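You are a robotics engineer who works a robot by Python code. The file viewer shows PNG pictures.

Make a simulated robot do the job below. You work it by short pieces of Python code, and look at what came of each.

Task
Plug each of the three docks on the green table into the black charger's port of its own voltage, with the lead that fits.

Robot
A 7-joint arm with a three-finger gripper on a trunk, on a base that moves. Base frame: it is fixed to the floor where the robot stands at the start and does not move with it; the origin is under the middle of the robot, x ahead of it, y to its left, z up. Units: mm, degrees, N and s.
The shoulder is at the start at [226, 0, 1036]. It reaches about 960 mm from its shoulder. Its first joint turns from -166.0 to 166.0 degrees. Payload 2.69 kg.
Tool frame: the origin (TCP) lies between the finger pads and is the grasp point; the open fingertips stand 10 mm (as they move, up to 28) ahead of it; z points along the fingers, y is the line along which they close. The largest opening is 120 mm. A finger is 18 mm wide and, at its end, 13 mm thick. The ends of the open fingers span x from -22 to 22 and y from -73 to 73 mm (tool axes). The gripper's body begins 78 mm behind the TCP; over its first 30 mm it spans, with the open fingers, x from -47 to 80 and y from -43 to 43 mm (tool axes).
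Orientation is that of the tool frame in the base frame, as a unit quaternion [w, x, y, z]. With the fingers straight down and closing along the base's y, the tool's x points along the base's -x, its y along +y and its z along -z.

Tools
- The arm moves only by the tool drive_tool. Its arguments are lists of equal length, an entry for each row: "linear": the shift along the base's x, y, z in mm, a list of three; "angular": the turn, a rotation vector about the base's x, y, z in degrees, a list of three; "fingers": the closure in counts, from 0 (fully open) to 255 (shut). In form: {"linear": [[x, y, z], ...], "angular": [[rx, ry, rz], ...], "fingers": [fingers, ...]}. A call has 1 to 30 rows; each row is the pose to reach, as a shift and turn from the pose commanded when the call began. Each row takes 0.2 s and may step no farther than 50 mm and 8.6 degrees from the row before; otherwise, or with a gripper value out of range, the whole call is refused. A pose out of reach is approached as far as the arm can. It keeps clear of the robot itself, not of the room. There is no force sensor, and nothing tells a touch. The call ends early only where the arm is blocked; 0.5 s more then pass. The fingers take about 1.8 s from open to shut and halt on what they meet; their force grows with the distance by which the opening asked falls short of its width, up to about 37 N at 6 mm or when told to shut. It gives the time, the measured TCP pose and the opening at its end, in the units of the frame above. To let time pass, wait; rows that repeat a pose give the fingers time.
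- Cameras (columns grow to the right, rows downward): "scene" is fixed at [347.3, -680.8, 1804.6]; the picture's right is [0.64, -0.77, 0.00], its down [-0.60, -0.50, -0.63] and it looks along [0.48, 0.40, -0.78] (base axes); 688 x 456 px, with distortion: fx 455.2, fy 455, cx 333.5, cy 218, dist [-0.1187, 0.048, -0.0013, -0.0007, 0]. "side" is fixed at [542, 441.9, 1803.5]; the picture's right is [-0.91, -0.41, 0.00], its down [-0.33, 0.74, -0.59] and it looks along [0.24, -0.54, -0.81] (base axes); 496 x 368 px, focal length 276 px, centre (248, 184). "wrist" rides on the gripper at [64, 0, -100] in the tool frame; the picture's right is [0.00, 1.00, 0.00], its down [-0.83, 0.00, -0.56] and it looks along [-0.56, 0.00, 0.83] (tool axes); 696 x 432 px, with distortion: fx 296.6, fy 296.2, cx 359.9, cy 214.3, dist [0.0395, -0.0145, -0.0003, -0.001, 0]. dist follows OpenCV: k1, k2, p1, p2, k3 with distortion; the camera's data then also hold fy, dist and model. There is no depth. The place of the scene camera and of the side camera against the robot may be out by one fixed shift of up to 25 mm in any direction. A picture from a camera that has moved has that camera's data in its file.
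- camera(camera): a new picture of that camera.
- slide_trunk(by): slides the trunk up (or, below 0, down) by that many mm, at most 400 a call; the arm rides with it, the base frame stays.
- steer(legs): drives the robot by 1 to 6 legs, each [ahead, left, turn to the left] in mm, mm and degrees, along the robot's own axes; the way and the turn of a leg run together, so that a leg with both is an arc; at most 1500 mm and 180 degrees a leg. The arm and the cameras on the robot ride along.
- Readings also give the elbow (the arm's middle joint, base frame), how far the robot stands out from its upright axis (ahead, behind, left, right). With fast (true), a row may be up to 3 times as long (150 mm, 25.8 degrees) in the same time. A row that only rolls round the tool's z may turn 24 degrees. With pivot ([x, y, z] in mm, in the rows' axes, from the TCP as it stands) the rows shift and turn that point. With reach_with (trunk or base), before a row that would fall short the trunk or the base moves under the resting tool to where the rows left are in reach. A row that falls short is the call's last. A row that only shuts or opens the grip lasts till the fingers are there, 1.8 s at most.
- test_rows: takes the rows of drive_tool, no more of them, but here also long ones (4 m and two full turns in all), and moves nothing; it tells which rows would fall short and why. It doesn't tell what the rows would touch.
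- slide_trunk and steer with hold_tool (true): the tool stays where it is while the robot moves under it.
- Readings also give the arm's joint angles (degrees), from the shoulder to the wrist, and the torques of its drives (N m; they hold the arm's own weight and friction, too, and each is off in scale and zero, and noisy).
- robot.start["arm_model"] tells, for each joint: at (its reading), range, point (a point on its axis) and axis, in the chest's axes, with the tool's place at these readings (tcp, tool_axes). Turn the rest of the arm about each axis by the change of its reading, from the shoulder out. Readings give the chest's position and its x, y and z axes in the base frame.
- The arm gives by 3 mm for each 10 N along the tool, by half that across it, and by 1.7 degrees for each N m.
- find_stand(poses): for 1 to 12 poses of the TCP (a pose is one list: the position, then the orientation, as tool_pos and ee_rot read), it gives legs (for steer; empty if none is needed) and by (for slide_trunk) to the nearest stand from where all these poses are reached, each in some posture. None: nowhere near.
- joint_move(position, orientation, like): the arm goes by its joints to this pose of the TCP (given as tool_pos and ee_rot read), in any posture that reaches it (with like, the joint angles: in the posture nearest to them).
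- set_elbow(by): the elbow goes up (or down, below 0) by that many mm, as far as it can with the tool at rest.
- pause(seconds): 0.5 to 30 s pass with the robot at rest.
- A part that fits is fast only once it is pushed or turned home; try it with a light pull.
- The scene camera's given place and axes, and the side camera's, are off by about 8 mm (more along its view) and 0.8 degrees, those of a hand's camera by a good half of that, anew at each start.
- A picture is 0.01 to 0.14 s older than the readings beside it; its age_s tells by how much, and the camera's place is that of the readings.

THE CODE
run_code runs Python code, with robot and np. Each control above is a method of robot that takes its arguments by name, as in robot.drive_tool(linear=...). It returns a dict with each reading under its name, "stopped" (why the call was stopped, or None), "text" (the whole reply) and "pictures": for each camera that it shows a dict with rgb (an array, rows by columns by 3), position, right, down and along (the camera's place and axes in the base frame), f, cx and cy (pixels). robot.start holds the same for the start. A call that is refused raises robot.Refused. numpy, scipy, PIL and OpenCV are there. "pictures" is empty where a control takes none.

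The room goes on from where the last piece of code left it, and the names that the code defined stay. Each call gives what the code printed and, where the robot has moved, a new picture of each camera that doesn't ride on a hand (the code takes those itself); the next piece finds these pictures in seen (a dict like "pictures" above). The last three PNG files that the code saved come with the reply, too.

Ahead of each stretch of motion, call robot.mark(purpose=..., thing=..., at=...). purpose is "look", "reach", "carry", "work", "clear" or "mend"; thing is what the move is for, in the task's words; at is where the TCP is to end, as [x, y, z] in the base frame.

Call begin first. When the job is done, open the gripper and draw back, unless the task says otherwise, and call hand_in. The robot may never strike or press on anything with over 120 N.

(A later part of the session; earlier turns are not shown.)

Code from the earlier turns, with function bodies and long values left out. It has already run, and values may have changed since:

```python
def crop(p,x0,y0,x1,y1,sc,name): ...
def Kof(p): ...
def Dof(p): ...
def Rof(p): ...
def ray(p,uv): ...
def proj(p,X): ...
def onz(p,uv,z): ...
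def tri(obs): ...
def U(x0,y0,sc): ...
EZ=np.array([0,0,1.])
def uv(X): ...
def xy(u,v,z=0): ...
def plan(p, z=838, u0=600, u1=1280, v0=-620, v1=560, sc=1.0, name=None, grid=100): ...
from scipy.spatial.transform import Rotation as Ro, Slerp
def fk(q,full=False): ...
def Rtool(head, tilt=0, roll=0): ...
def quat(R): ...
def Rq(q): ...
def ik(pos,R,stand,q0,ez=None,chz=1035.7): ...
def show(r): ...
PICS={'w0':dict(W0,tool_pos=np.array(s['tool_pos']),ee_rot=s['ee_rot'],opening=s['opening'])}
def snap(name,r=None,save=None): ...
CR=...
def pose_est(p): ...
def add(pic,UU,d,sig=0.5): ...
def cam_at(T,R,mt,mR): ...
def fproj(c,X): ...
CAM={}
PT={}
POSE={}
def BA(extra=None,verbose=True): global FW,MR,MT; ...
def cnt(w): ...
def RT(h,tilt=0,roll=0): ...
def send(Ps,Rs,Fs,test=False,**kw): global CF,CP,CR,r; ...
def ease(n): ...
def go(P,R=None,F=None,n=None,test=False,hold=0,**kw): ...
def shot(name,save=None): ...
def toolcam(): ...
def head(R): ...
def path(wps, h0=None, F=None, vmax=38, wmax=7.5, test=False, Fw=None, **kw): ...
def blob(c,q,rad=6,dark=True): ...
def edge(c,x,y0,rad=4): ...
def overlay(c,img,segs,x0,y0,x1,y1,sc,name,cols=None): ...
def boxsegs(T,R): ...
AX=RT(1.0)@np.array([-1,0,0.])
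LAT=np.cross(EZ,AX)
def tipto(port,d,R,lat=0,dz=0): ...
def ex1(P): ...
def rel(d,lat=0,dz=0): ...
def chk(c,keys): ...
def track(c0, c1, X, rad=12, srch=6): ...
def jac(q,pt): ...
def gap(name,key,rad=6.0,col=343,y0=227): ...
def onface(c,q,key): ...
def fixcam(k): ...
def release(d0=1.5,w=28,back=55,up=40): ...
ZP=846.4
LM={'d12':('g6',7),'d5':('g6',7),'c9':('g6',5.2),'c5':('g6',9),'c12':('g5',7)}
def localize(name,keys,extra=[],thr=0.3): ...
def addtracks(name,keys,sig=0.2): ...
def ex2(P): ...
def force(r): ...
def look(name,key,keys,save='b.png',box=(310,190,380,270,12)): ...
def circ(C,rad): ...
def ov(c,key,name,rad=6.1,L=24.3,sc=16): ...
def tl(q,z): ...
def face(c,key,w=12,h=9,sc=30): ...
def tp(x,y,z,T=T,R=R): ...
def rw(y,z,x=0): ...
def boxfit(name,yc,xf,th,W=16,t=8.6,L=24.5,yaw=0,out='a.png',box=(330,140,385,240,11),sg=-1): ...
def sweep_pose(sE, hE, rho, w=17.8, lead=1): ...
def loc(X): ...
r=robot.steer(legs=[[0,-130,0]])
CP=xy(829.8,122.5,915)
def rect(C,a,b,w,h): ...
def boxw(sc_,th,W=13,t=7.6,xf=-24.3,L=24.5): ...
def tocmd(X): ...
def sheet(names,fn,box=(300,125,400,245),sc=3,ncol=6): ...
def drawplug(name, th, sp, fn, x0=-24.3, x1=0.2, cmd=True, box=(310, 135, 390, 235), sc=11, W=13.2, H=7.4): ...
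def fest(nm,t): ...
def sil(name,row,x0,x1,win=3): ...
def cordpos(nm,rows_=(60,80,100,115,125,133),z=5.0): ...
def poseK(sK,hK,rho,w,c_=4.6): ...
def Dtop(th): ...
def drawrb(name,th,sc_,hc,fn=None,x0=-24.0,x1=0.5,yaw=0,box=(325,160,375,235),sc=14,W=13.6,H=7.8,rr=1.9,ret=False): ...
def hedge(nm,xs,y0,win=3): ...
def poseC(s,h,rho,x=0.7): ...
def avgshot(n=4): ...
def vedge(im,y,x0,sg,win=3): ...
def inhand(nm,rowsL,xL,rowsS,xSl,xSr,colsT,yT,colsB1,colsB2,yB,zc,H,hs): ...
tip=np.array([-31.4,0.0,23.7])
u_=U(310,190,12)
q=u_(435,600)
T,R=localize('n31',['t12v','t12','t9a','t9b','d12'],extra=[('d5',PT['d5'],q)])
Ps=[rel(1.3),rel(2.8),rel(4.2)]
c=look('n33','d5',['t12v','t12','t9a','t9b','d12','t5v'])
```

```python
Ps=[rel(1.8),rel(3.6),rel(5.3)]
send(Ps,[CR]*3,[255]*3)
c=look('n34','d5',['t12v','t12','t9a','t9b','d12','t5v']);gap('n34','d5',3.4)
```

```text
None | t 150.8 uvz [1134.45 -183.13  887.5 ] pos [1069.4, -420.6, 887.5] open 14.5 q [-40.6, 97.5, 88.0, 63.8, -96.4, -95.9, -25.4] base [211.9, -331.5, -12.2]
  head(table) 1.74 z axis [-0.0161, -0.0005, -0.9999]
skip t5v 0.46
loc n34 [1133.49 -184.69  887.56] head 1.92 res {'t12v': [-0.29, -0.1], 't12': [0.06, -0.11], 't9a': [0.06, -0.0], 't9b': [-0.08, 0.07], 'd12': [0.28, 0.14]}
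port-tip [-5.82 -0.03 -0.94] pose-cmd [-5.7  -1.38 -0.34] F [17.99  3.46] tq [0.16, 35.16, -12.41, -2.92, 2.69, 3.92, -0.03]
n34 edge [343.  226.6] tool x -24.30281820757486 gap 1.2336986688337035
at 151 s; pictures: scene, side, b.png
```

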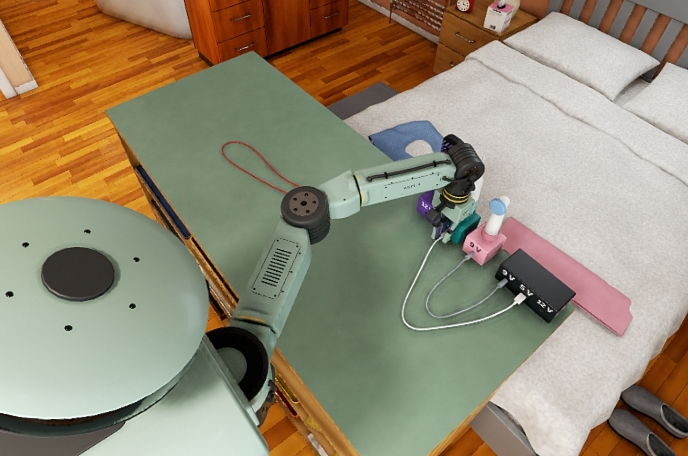

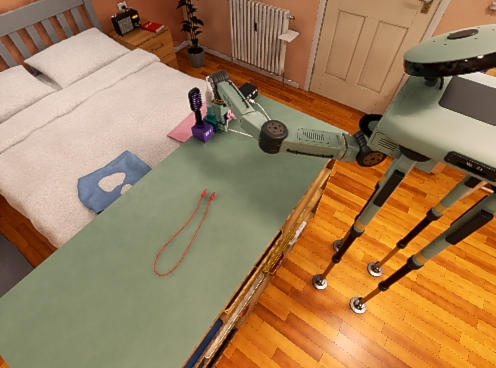

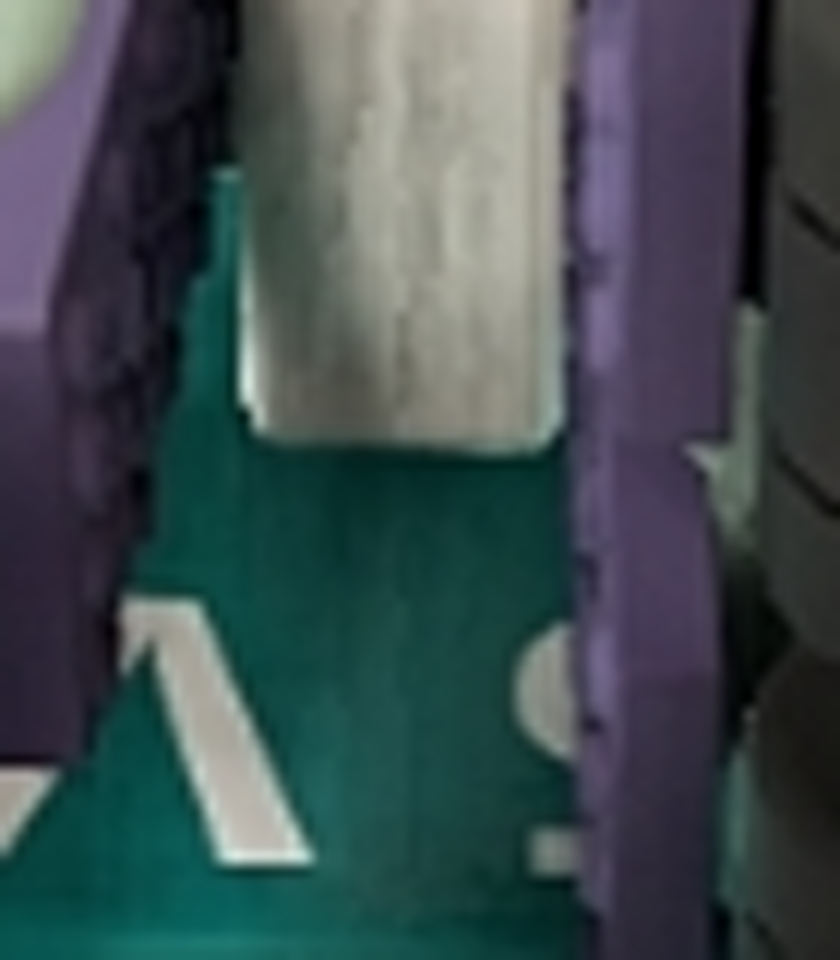

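```python
tp=tip.copy();tip=np.array([-34.2,-0.1,23.81])
for k in ['u20','u21','u22','u23']: gap(k,'c5',3.8,y0=229)
tip=tp
Ps=[rel(1.2),rel(2.4)]
send(Ps,[CR]*2,[255]*2)
c=look('n35','d5',['t12v','t12','t9a','t9b','d12']);gap('n35','d5',3.4)
```

```text
u20 edge [343.   229.83] tool x -26.195485645855385 gap 2.729651989612974
u21 edge [343.  229.7] tool x -26.111212223312876 gap 0.4369811971111618
u22 edge [343.  229.6] tool x -26.045477035949048 gap 0.5265629997051591
u23 edge [343.   229.52] tool x -25.9932389649516 gap 0.7214611244519371
None | t 151.2 uvz [1134.65 -183.09  887.5 ] pos [1069.6, -420.6, 887.5] open 14.5 q [-40.3, 97.4, 88.0, 63.1, -96.5, -96.2, -25.1] base [211.9, -331.5, -12.2]
  head(table) 1.86 z axis [-0.0223, -0.002, -0.9998]
skip t9a 1.66
loc n35 [1133.72 -184.65  887.56] head 1.90 res {'t12v': [-0.35, -0.1], 't12': [0.07, -0.04], 't9b': [-0.01, 0.05], 'd12': [0.33, 0.08]}
port-tip [-5.97 -0.05 -0.83] pose-cmd [-7.87 -1.38 -0.34] F [21.85  5.14] tq [0.44, 36.14, -12.87, -4.04, 3.46, 4.69, 0.03]
n35 edge [343.   226.59] tool x -24.29695733057713 gap 1.0778447776092226
at 151 s; pictures: scene, side, b.png
```

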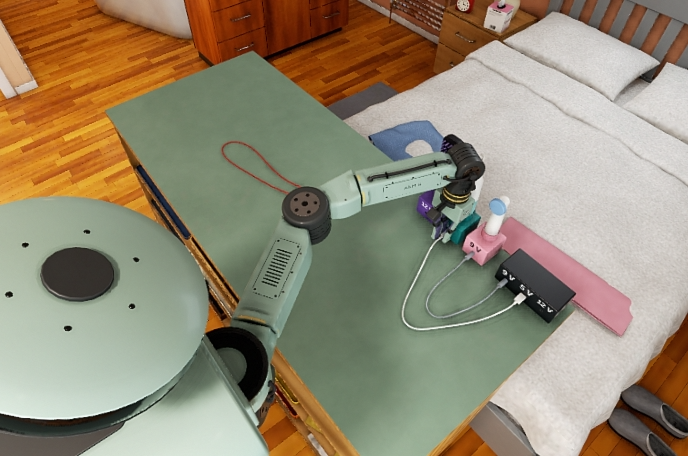

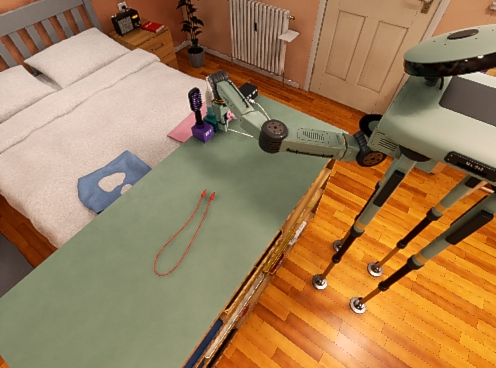

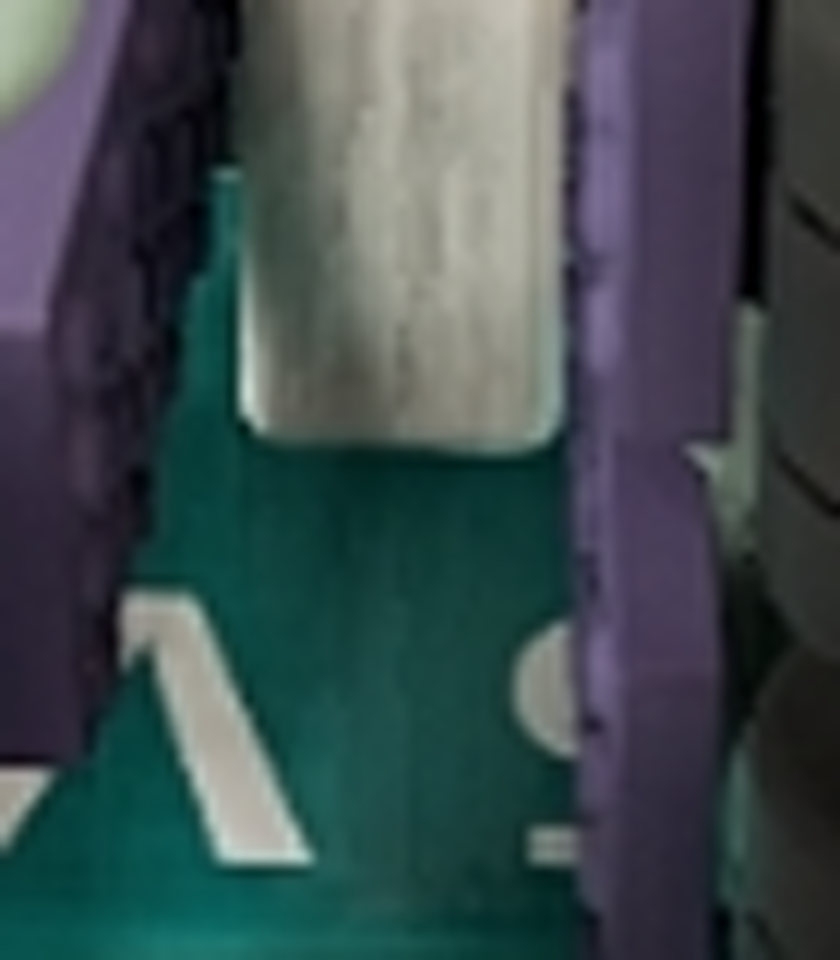

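```python
Ps=[rel(-4),rel(-8),rel(-10.2)]
robot.mark(purpose='work',thing='narrow plug of the white lead, light pull',at=Ps[-1].tolist())
send(Ps,[CR]*3,[255]*3)
c=look('n36','d5',['t12v','t12','t9a','t9b','d12']);gap('n36','d5',3.4)
```

```text
None | t 152.1 uvz [1134.76 -184.09  888.2 ] pos [1069.5, -421.6, 888.2] open 14.5 q [-42.0, 97.4, 87.5, 66.3, -95.8, -94.8, -26.6] base [212.4, -331.6, -12.2]
  head(table) 1.98 z axis [0.0072, -0.0087, -0.9999]
loc n36 [1133.28 -184.46  887.01] head 1.89 res {'t12v': [-0.05, -0.01], 't12': [-0.14, -0.02], 't9a': [-0.02, 0.07], 't9b': [0.01, -0.02], 'd12': [0.22, -0.02]}
port-tip [-5.98 -0.2  -0.86] pose-cmd [ 1.88 -1.01 -0.89] F [-2.89  0.01] tq [-1.68, 32.09, -11.1, -0.65, -0.31, -0.68, -0.02]
n36 edge [343.  226.5] tool x -24.23518790993954 gap 1.2007125232325955
at 152 s; pictures: scene, side, b.png
```

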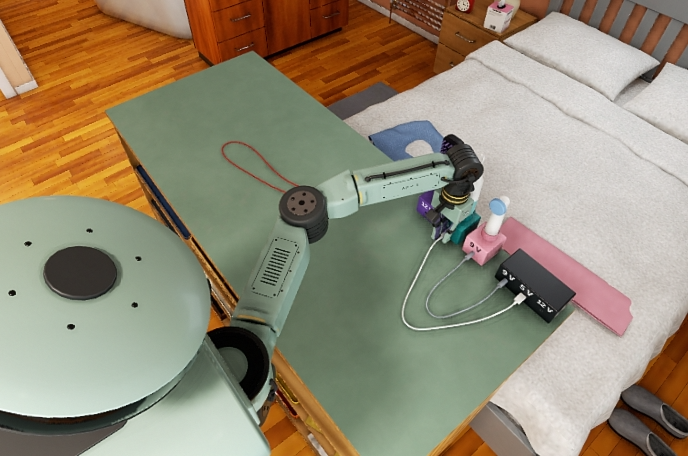

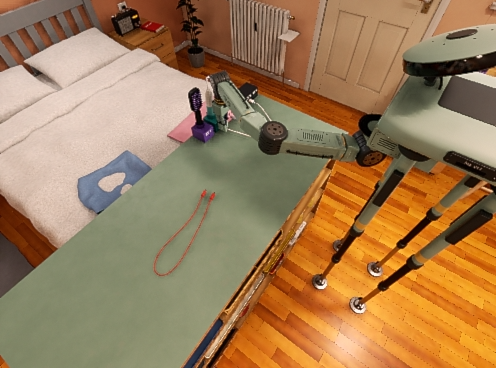

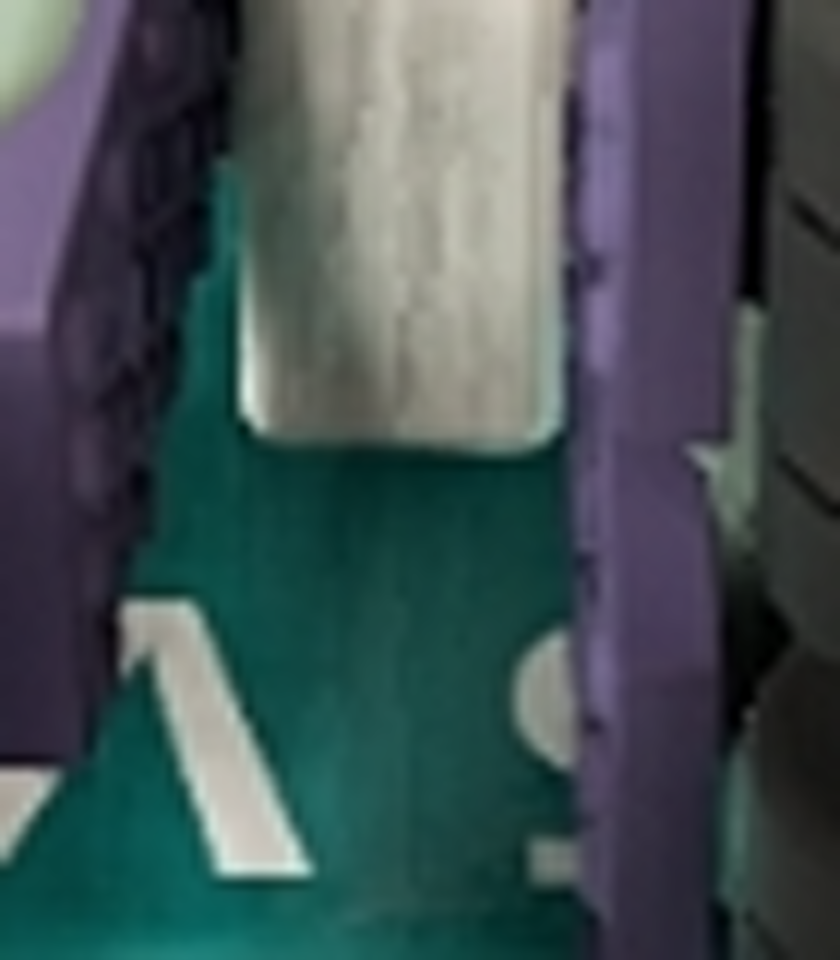

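```python
hr=-76.0;dr=np.array([np.cos(np.radians(hr)),np.sin(np.radians(hr))])
g=uv(PT['rf'])[:2]-dr*12.0
f=cnt(28)
Pn=rel(1.2,-0.1,0)
u0=uv(Pn)
wps=[(u0[0]-4,u0[1],u0[2]+6,1.5),(u0[0]-22,u0[1],u0[2]+27,1.0),(1062,-140,935,-12),(990,60,935,-58),(g[0],g[1]-3,912,hr),(g[0],g[1],903,hr)]
path(wps,F=f,test=True)
robot.mark(purpose='clear',thing='narrow plug of the white lead',at=xy(*wps[1][:3]).tolist())
send([Pn,Pn],[CR]*2,[f]*2)
robot.mark(purpose='reach',thing='far plug of the red lead',at=xy(*wps[-1][:3]).tolist())
path(wps,F=f)
c=shot('r1');T,R=POSE['r1'];crop(c,240,100,440,280,5,'a.png')
```

```text
rows 15
every row is in reach
None | t 152.6 uvz [1134.55 -184.03  888.3 ] pos [1069.3, -421.5, 888.3] open 28.1 q [-41.6, 97.4, 87.6, 65.7, -95.8, -95.2, -26.4] base [212.1, -331.5, -12.2]
  head(table) 1.97 z axis [-0.002, 0.0002, -1.0]
rows 15
None | t 156.0 uvz [962.31 168.88 901.9 ] pos [976.2, -40.0, 901.9] open 28.1 q [-76.1, 96.0, 82.7, 63.5, -92.4, -99.4, 87.7] base [212.1, -331.5, -12.2]
  head(table) -75.75 z axis [-0.0028, -0.0029, -1.0]
at 156 s; pictures: scene, side, a.png
```

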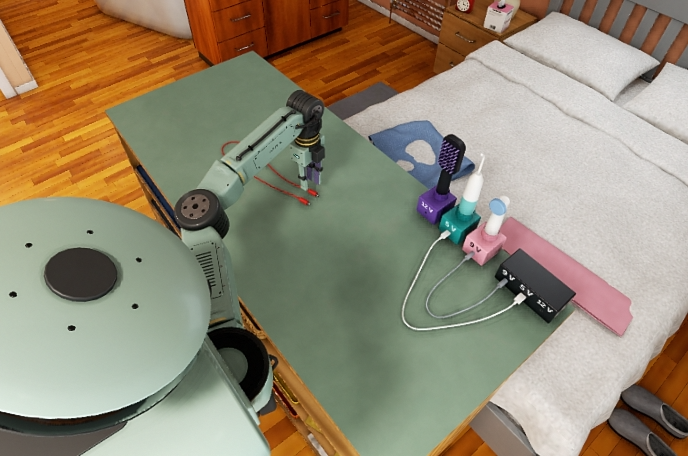

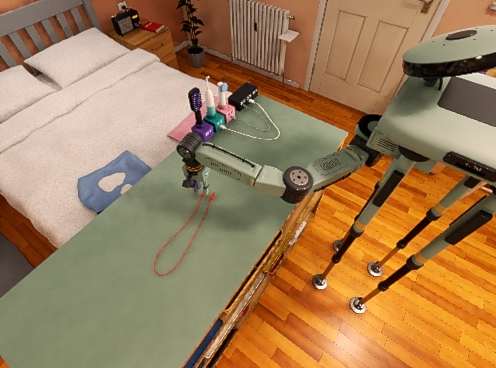

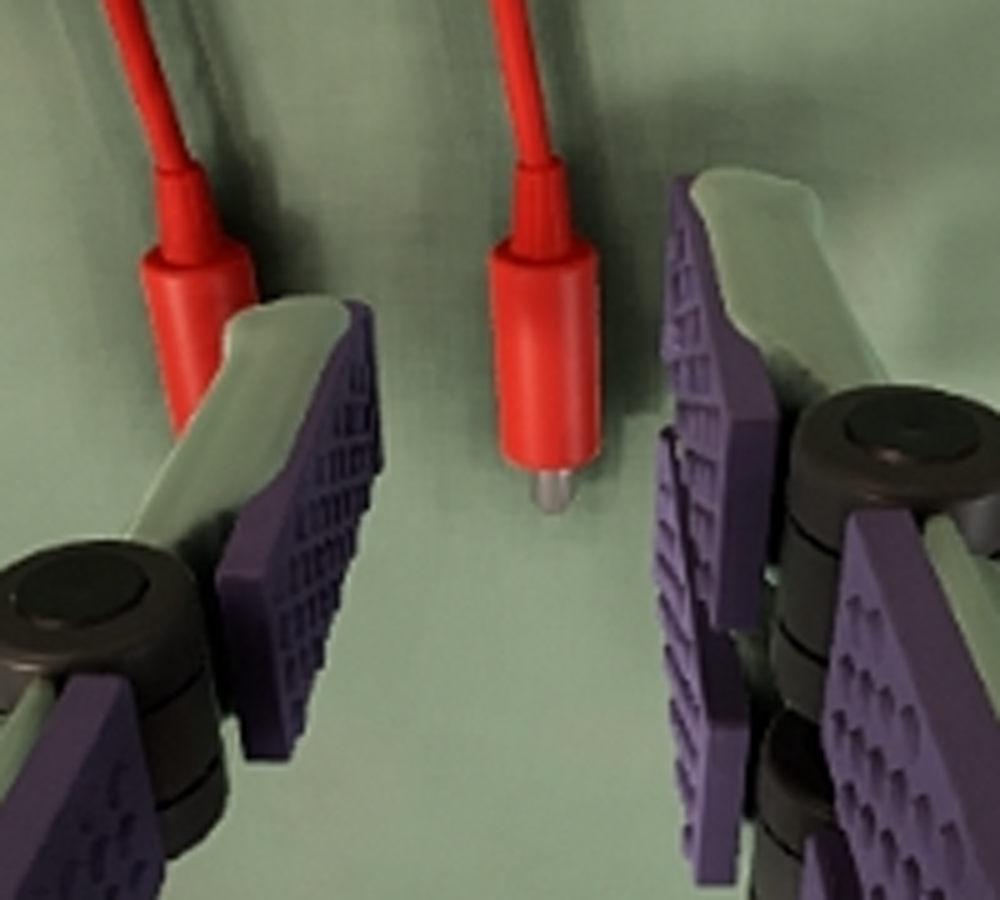

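```python
c=CAM['r1'];T,R=POSE['r1'];u_=U(240,100,5)
crop(c,325,125,375,210,12,'a.png');crop(CAM['a1'],320,125,370,210,12,'b.png')
def redsil(c,rows_,x0,x1,zc):
    im=c['rgb'].astype(float);red=(im[...,0]-im[...,1]);out=[]
    for y in rows_:
        g=red[y,x0:x1];m=np.clip((g-np.median(g[[0,1,-2,-1]]))/60.,0,1);xs=np.arange(x0,x1)
        on=np.where(m>0.5)[0];a,b=on[0],on[-1]
        l=xs[a]+.5-m[a]-m[a-1];r_=xs[b]-.5+m[b]+m[b+1]
        A_=onz(c,(l,y),zc);B_=onz(c,(r_,y),zc);out.append(np.r_[uv((A_+B_)/2)[:2],np.linalg.norm(A_-B_)])
    return np.array(out)
S=redsil(c,range(155,188,3),332,366,ZP);print(S.round(2))
d_=np.linalg.svd(S[:,:2]-S[:,:2].mean(0))[2][0];d_*=np.sign(d_@dr);print('heading',np.degrees(np.arctan2(d_[1],d_[0])))
print('front top',uv(onz(c,u_(551,470),ZP+6.1)),'rear top',uv(onz(c,u_(545,264),ZP+6.1)),'tip',uv(onz(c,u_(553,516),ZP+2.7)),uv(T))
```

```text
[[962.32 169.84  13.33]
 [962.84 168.08  13.45]
 [963.36 166.29  13.45]
 [963.89 164.48  13.4 ]
 [964.49 162.66  13.43]
 [965.02 160.8   13.45]
 [965.55 158.91  13.52]
 [966.09 157.    13.45]
 [966.67 155.07  13.42]
 [967.21 153.11  13.5 ]
 [967.71 151.11  13.5 ]]
heading -73.81322999408836
front top [968.77 148.74 852.5 ] rear top [961.79 173.9  852.5 ] tip [971.01 140.45 849.1 ] [961.17 168.95 902.39]
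at 156 s; pictures: a.png, b.png
```

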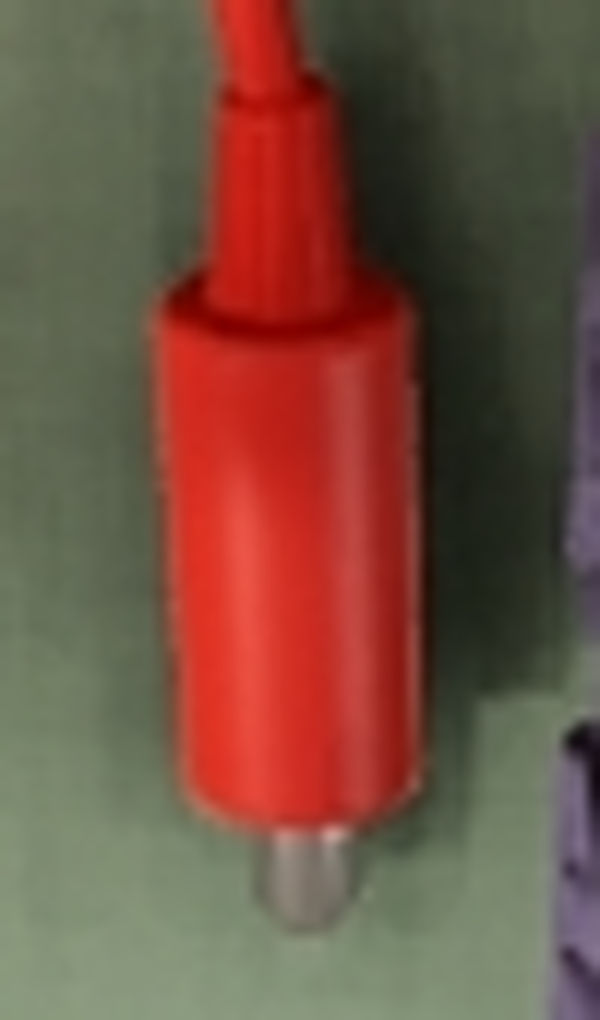

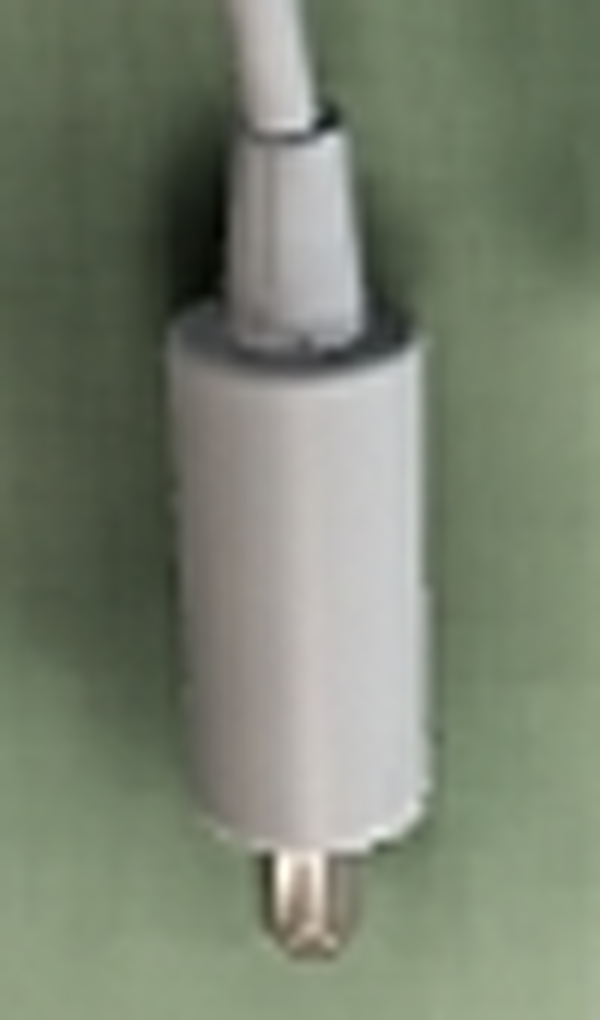

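```python
hr=-73.9;dr=np.array([np.cos(np.radians(hr)),np.sin(np.radians(hr))])
g=np.array([968.4,148.7])-dr*24.6-uv(T-CP)[:2]*0.8
robot.mark(purpose='reach',thing='far plug of the red lead',at=xy(g[0],g[1],869.4).tolist())
Rg=RT(hr);Pg=xy(g[0],g[1],869.4)
ts=[0.25,0.62,0.9,1.0];P0=CP.copy();R0=CR.copy();rv=Ro.from_matrix(Rg@R0.T).as_rotvec()
Ps=[np.r_[P0[:2]+(Pg-P0)[:2]*min(1,t*1.6),P0[2]+(Pg[2]-P0[2])*t] for t in ts];Rs=[Ro.from_rotvec(rv*min(1,t*1.6)).as_matrix()@R0 for t in ts]
send(Ps+[Pg],Rs+[Rg],[cnt(28),cnt(25),cnt(22),cnt(22),255])
c=shot('r2');T,R=POSE['r2'];crop(c,322,170,366,242,16,'a.png');crop(CAM['a3'],322,170,366,242,16,'b.png');print(uv(T),uv(CP))
```

```text
None | t 158.0 uvz [964.19 172.46 868.8 ] pos [978.8, -36.9, 868.8] open 12.4 q [-76.3, 93.0, 83.6, 64.0, -90.1, -97.3, 86.0] base [212.1, -331.5, -12.2]
  head(table) -73.81 z axis [-0.0042, -0.0016, -1.0]
[962.34 171.9  868.83] [961.05 172.6  869.4 ]
at 158 s; pictures: scene, side, a.png, b.png
```

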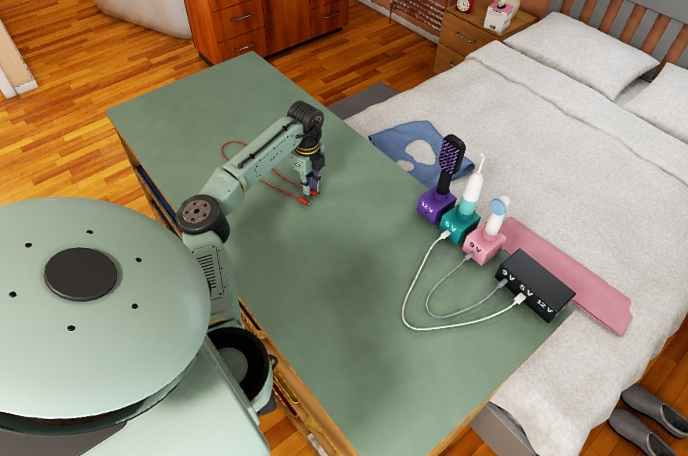

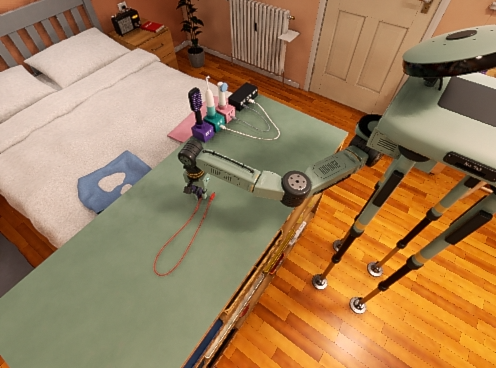

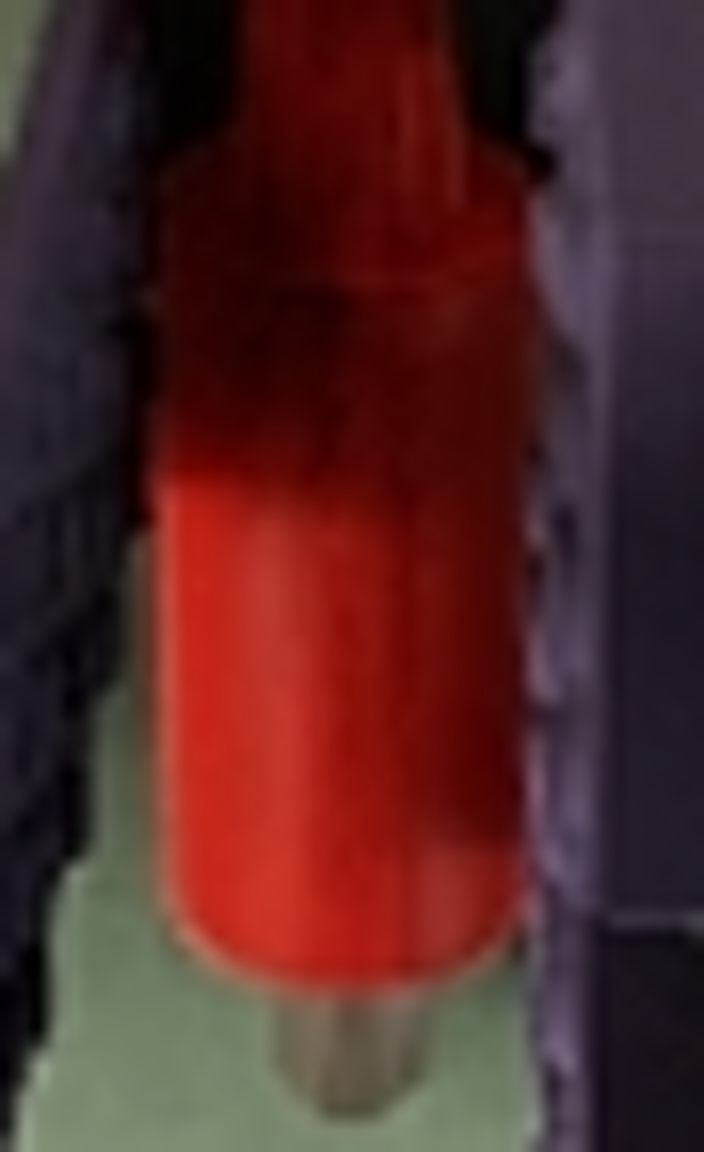

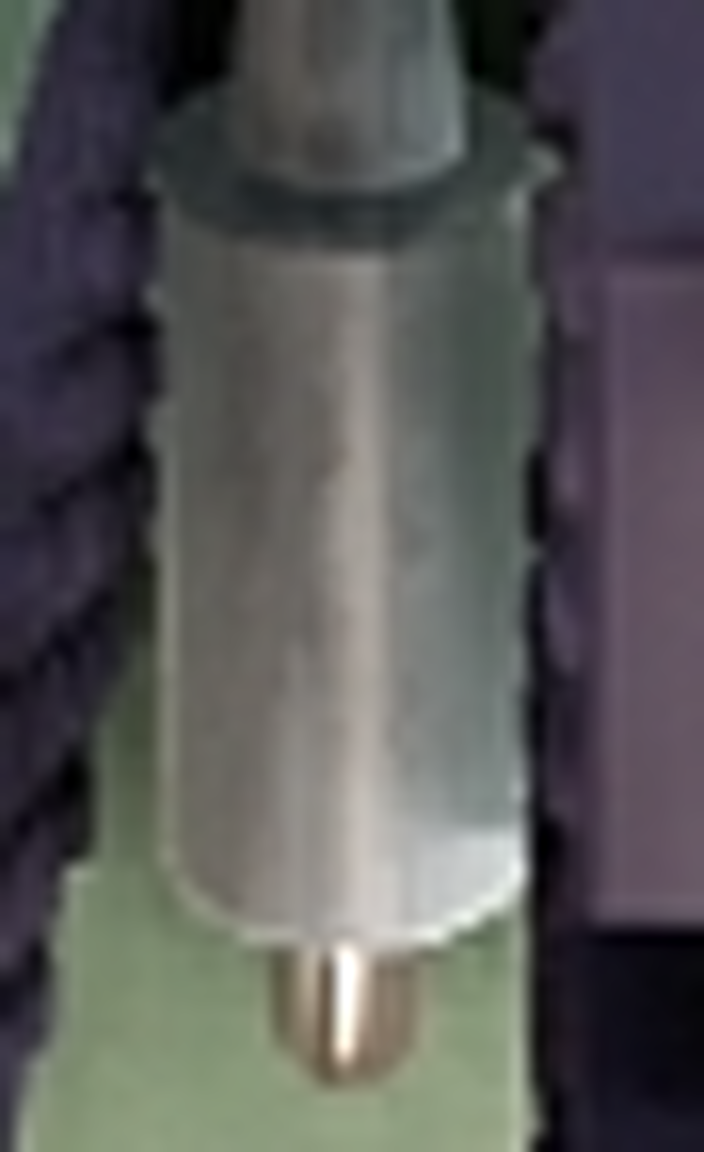

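```python
for k in ['g2','g3','g4','g5','g6','g7']: print(k,uv(POSE[k][0]).round(2),PICS[k]['opening'])
tip=np.array([-34.5,-0.33,22.45]);Rin=RT(2.0)
P1=uv(tipto(PT['d12'],-40,Rin));P2=uv(tipto(PT['d12'],-4.8,Rin,lat=1.0,dz=1.6)-AX*0.8)
u0=uv(CP)
wps=[(u0[0]+1,u0[1]-5,u0[2]+18,-73),(985,60,905,-62),(1020,-50,903,-30),(P1[0]-18,P2[1]+5,894,-4),(P1[0]+12,P2[1],P2[2]+1,2.0),(*P2,2.0)]
path(wps,test=True)
robot.mark(purpose='carry',thing='far plug of the red lead, to the 12 V dock',at=xy(*P2).tolist())
path(wps)
c=shot('r3');crop(c,200,120,520,400,3,'a.png')
T,R=localize('r3',['d12','t12v','t12','t5v','t9a','t9b'])
print('port-tip',np.array([AX,LAT,EZ])@(PT['d12']-T-R@tip),'pose-cmd',uv(T-CP),'F',force(r),'tq',r['joint torques'])
crop(c,310,190,380,270,12,'b.png')
```

```text
g2 [ 752.26 -304.24  904.82] 30.4
g3 [ 752.38 -304.73  869.72] 22.3
g4 [ 752.46 -304.83  869.51] 12.3
g5 [1024.99 -271.29  895.39] 12.3
g6 [1116.56 -269.8   885.43] 12.3
g7 [1123.87 -270.12  885.36] 12.3
rows 15
every row is in reach
rows 15
None | t 161.5 uvz [1117.43  -99.44  886.7 ] pos [1070.6, -335.2, 886.7] open 12.4 q [-49.1, 96.7, 86.1, 65.1, -94.6, -96.0, -18.6] base [212.1, -331.5, -12.2]
  head(table) 2.20 z axis [0.0035, -0.0063, -1.0]
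skip t12 1.07
code26:8: RuntimeWarning: invalid value encountered in divide
  im=cv2.remap(c['rgb'].astype(np.float32).mean(2),q[...,0],q[...,1],cv2.INTER_CUBIC);return (im-im.mean())/im.std()
skip t9a 1.55
skip t9b 0.64
loc r3 [1116.31 -100.3   886.52] head 2.31 res {'d12': [0.35, -0.02], 't12v': [-0.35, -0.12], 't5v': [0.04, 0.13]}
port-tip [ 6.17  0.   -1.58] pose-cmd [-0.61 -1.11 -0.13] F [0.06 0.46] tq [-1.37, 32.31, -11.31, -0.04, 0.12, -0.02, -0.08]
at 161 s; pictures: scene, side, a.png, b.png
```

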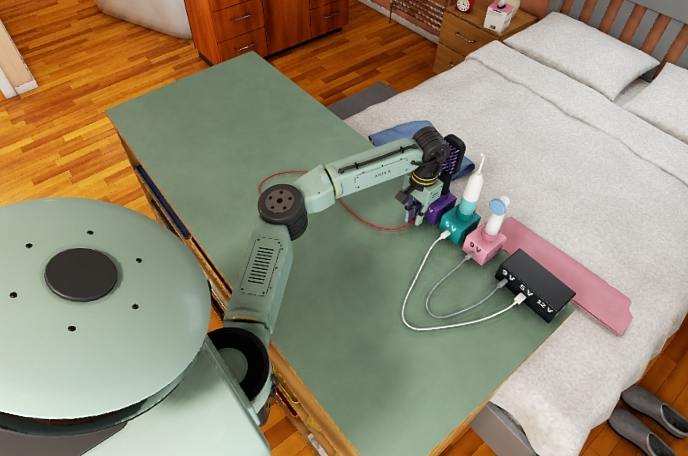

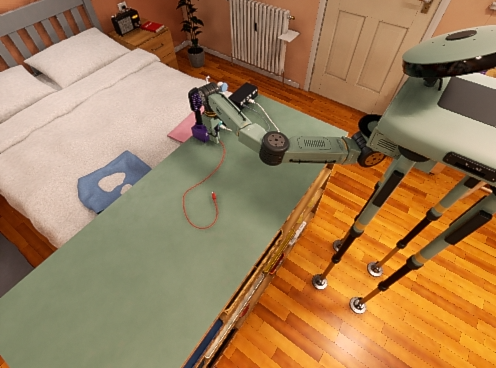

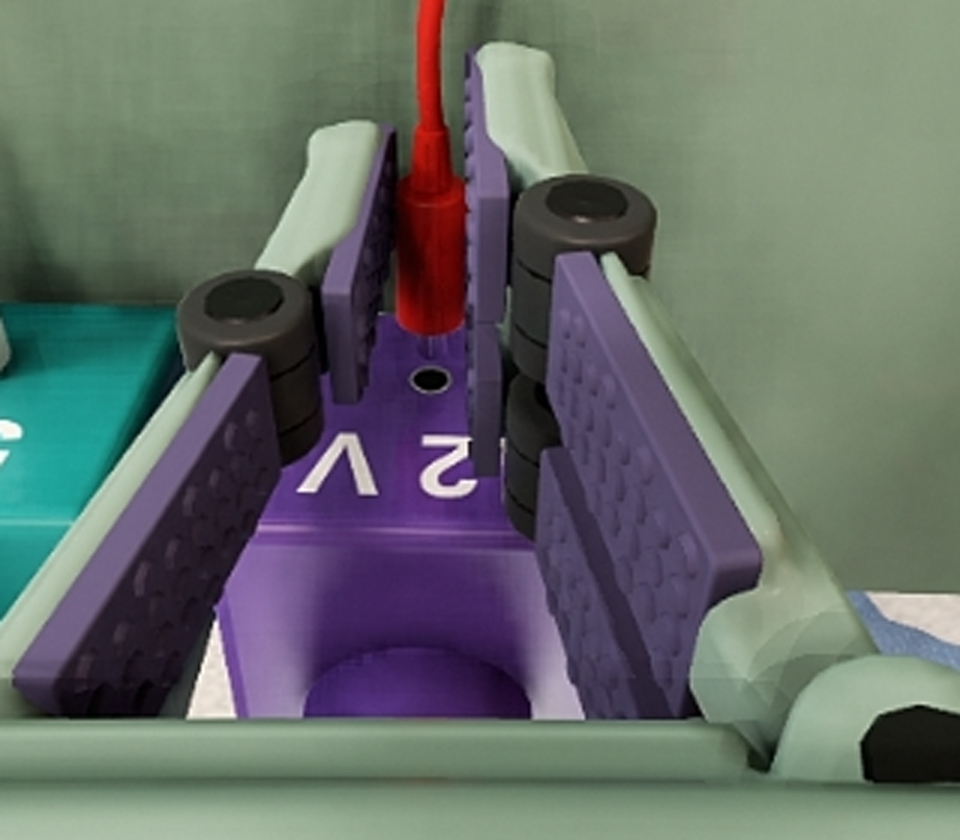

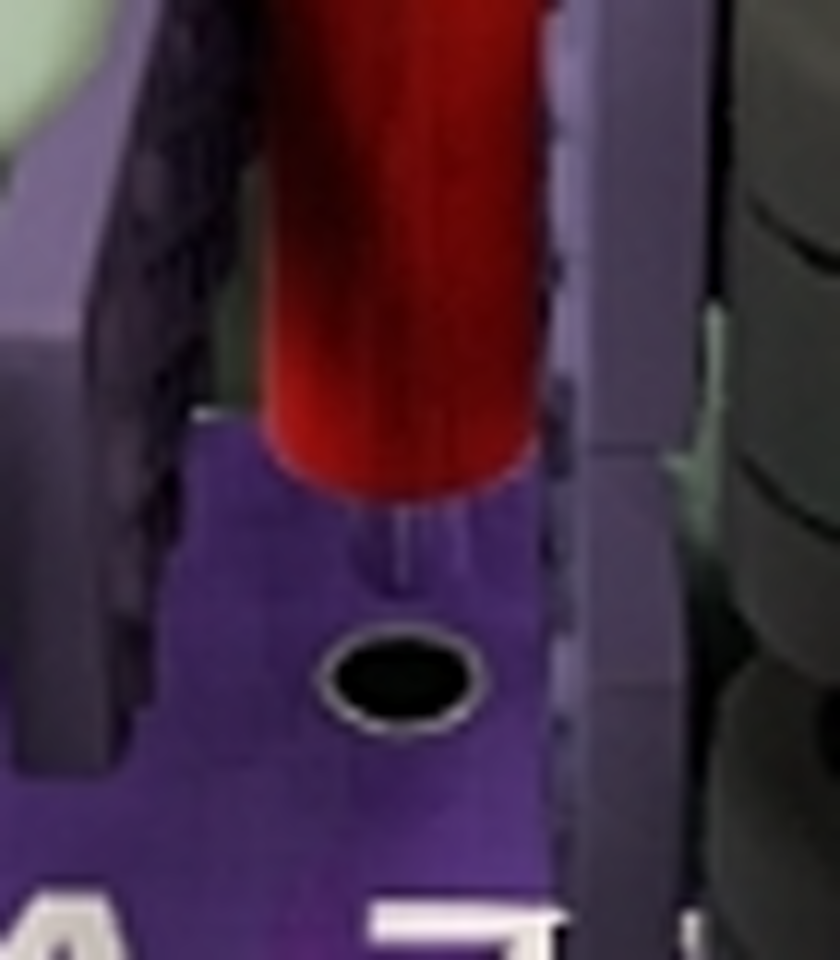

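```python
PT['t2']=onface(CAM['r3'],U(200,120,3)(445,466),'d12');LM['t2']=('r3',5.5)
PT['t12vb']=onface(CAM['r3'],U(200,120,3)(342,465),'d12');LM['t12vb']=('r3',6)
Ps=[rel(1.2,-0.15,-0.7),rel(3.6,-0.15,-0.75),rel(6.4,-0.15,-0.75),rel(9.6,-0.15,-0.75)]
robot.mark(purpose='work',thing='far plug of the red lead, into the 12 V dock',at=rel(16,-0.15,-0.75).tolist())
send(Ps,[CR]*4,[255]*4)
c=look('r4','d12',['t12v','t5v','t2','t12vb']);gap('r4','d12',6.1,y0=231)
```

```text
None | t 162.6 uvz [1125.32  -99.46  885.9 ] pos [1078.3, -336.9, 885.9] open 12.4 q [-47.2, 96.5, 86.2, 61.7, -94.3, -96.2, -17.1] base [212.0, -331.5, -12.2]
  head(table) 2.20 z axis [-0.0007, -0.008, -1.0]
skip t12v 0.5
skip t12vb 0.77
loc r4 [1124.78  -99.81  885.86] head 2.15 res {'t5v': [-0.01, 0.06], 't2': [0.01, -0.06]}
port-tip [-2.26 -0.2  -0.83] pose-cmd [-1.74 -0.64 -0.04] F [3.11 0.22] tq [-0.52, 33.76, -10.84, -0.15, 0.26, 0.76, -0.02]
r4 edge [343.   231.43] tool x -24.483368375388423 gap 7.764085910179278
at 163 s; pictures: scene, side, b.png
```

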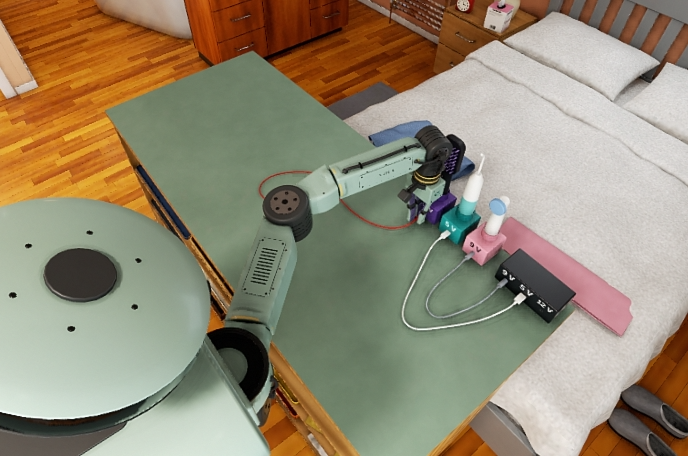

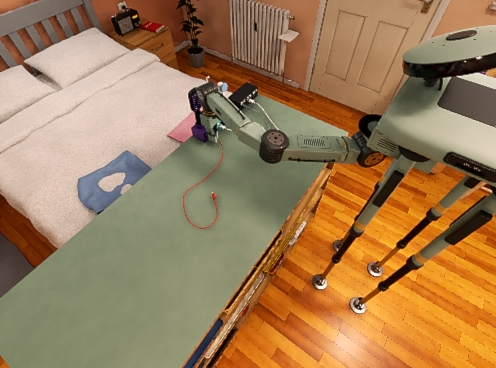

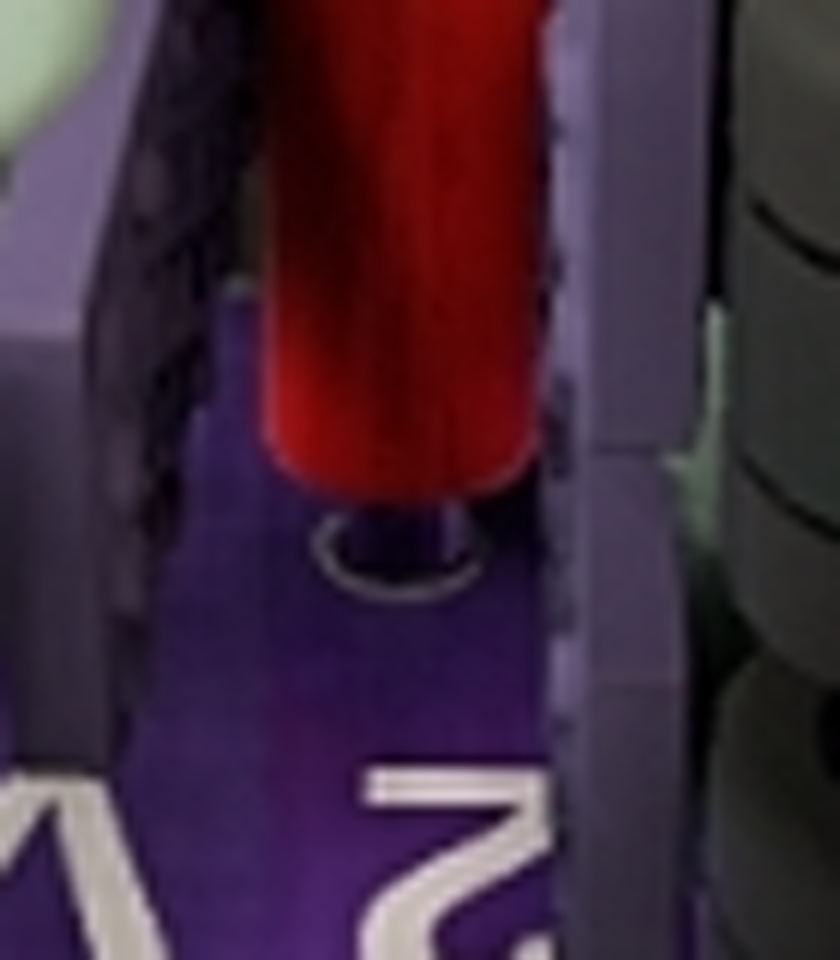

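```python
Ps=[rel(1.8),rel(4.5),rel(7.2),rel(9.6),rel(11.6)]
send(Ps,[CR]*5,[255]*5)
c=look('r5','d12',['t12v','t5v','t2','t12vb','t12']);gap('r5','d12',6.1,y0=231)
```

```text
None | t 163.8 uvz [1134.07  -99.7   886.5 ] pos [1086.8, -339.0, 886.5] open 12.4 q [-44.9, 96.4, 86.4, 57.6, -94.0, -97.1, -15.4] base [211.9, -331.5, -12.2]
  head(table) 2.20 z axis [-0.0105, -0.0051, -0.9999]
skip t12v 1.17
skip t2 0.39
skip t12vb 1.25
skip t12 1.25
loc r5 [1133.18 -100.7   884.97] head 2.07 res {'t5v': [-0.0, -0.01]}
port-tip [-10.48   0.85   0.31] pose-cmd [-4.94 -1.73 -0.92] F [15.79  2.25] tq [1.97, 34.29, -11.84, -1.55, 1.49, 3.84, 0.07]
r5 edge [343.   231.32] tool x -24.41415352922914 gap -0.4306981558499217
at 164 s; pictures: scene, side, b.png
```

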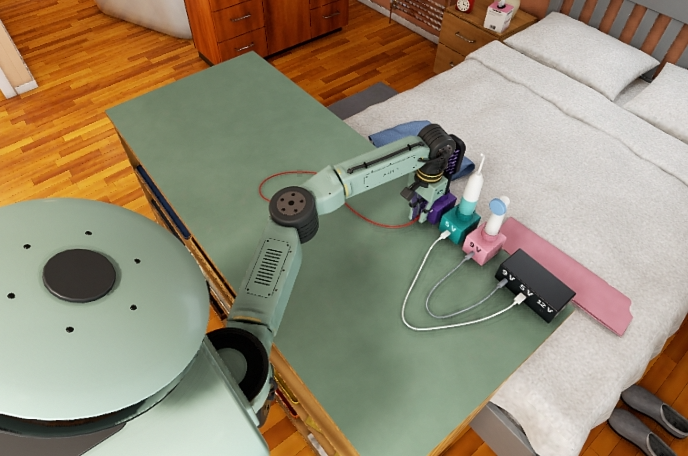

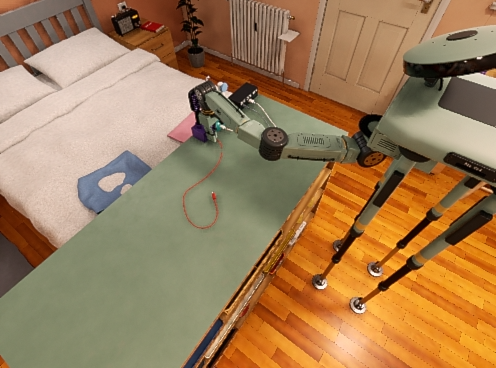

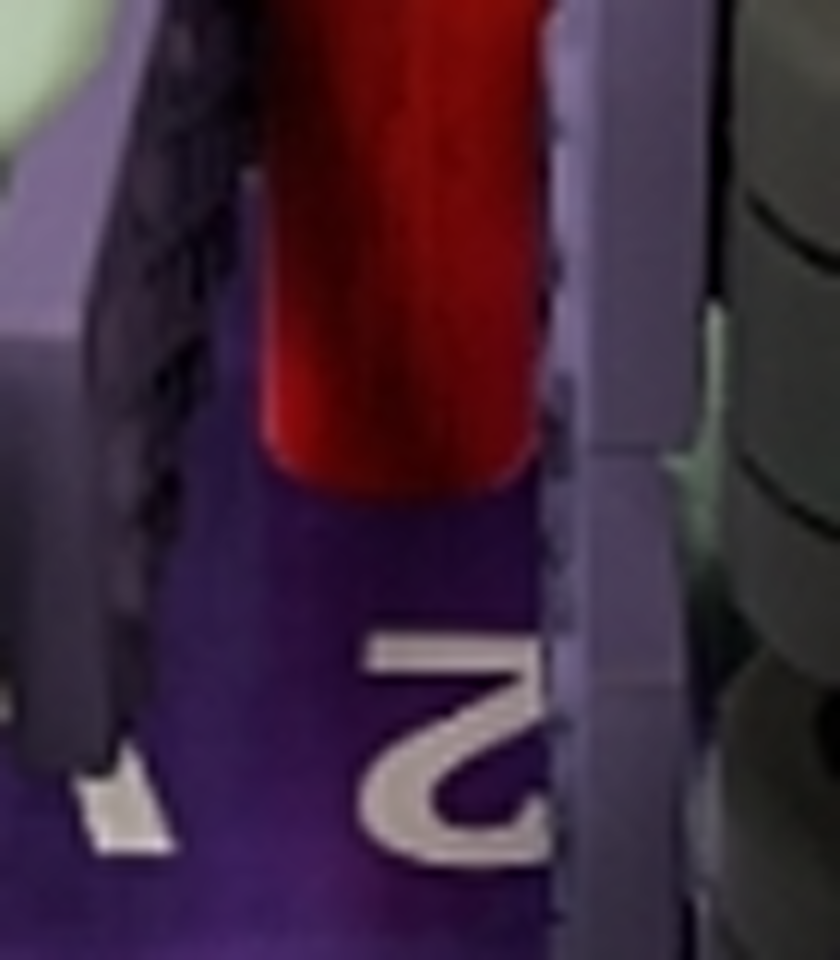

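```python
Ps=[rel(-2.5),rel(-5),rel(-6.6)]
robot.mark(purpose='work',thing='far plug of the red lead, light pull',at=Ps[-1].tolist())
send(Ps,[CR]*3,[255]*3)
c=look('r6','d12',['t5v','t2']);gap('r6','d12',6.1,y0=231)
print([hedge(k,range(343,352),244,3).mean() for k in ()],[np.round(edge(CAM[k],346,242,3),2) for k in('r5','r6')])
plan(dict(fixcam('SD'),rgb=seen['side']['rgb']),ZP,750,1260,-250,450,1.4,'a.png',50)
```

```text
None | t 164.6 uvz [1133.68  -99.78  886.2 ] pos [1086.4, -339.0, 886.2] open 12.4 q [-45.8, 96.3, 86.1, 59.4, -93.7, -96.4, -16.2] base [212.3, -331.5, -12.2]
  head(table) 2.20 z axis [0.0036, -0.0043, -1.0]
skip t2 0.34
loc r6 [1132.18  -99.85  885.96] head 2.09 res {'t5v': [-0.0, -0.0]}
port-tip [-9.69 -0.07 -0.98] pose-cmd [ 0.66 -0.76  0.06] F [ 2.5  -0.38] tq [0.25, 31.73, -10.04, -0.22, 0.06, 0.65, 0.0]
r6 edge [343.   231.34] tool x -24.425564105138676 gap 0.40054863570206056
[] [array([346.  , 242.46]), array([346.  , 242.67])]
at 165 s; pictures: scene, side, b.png, a.png
```

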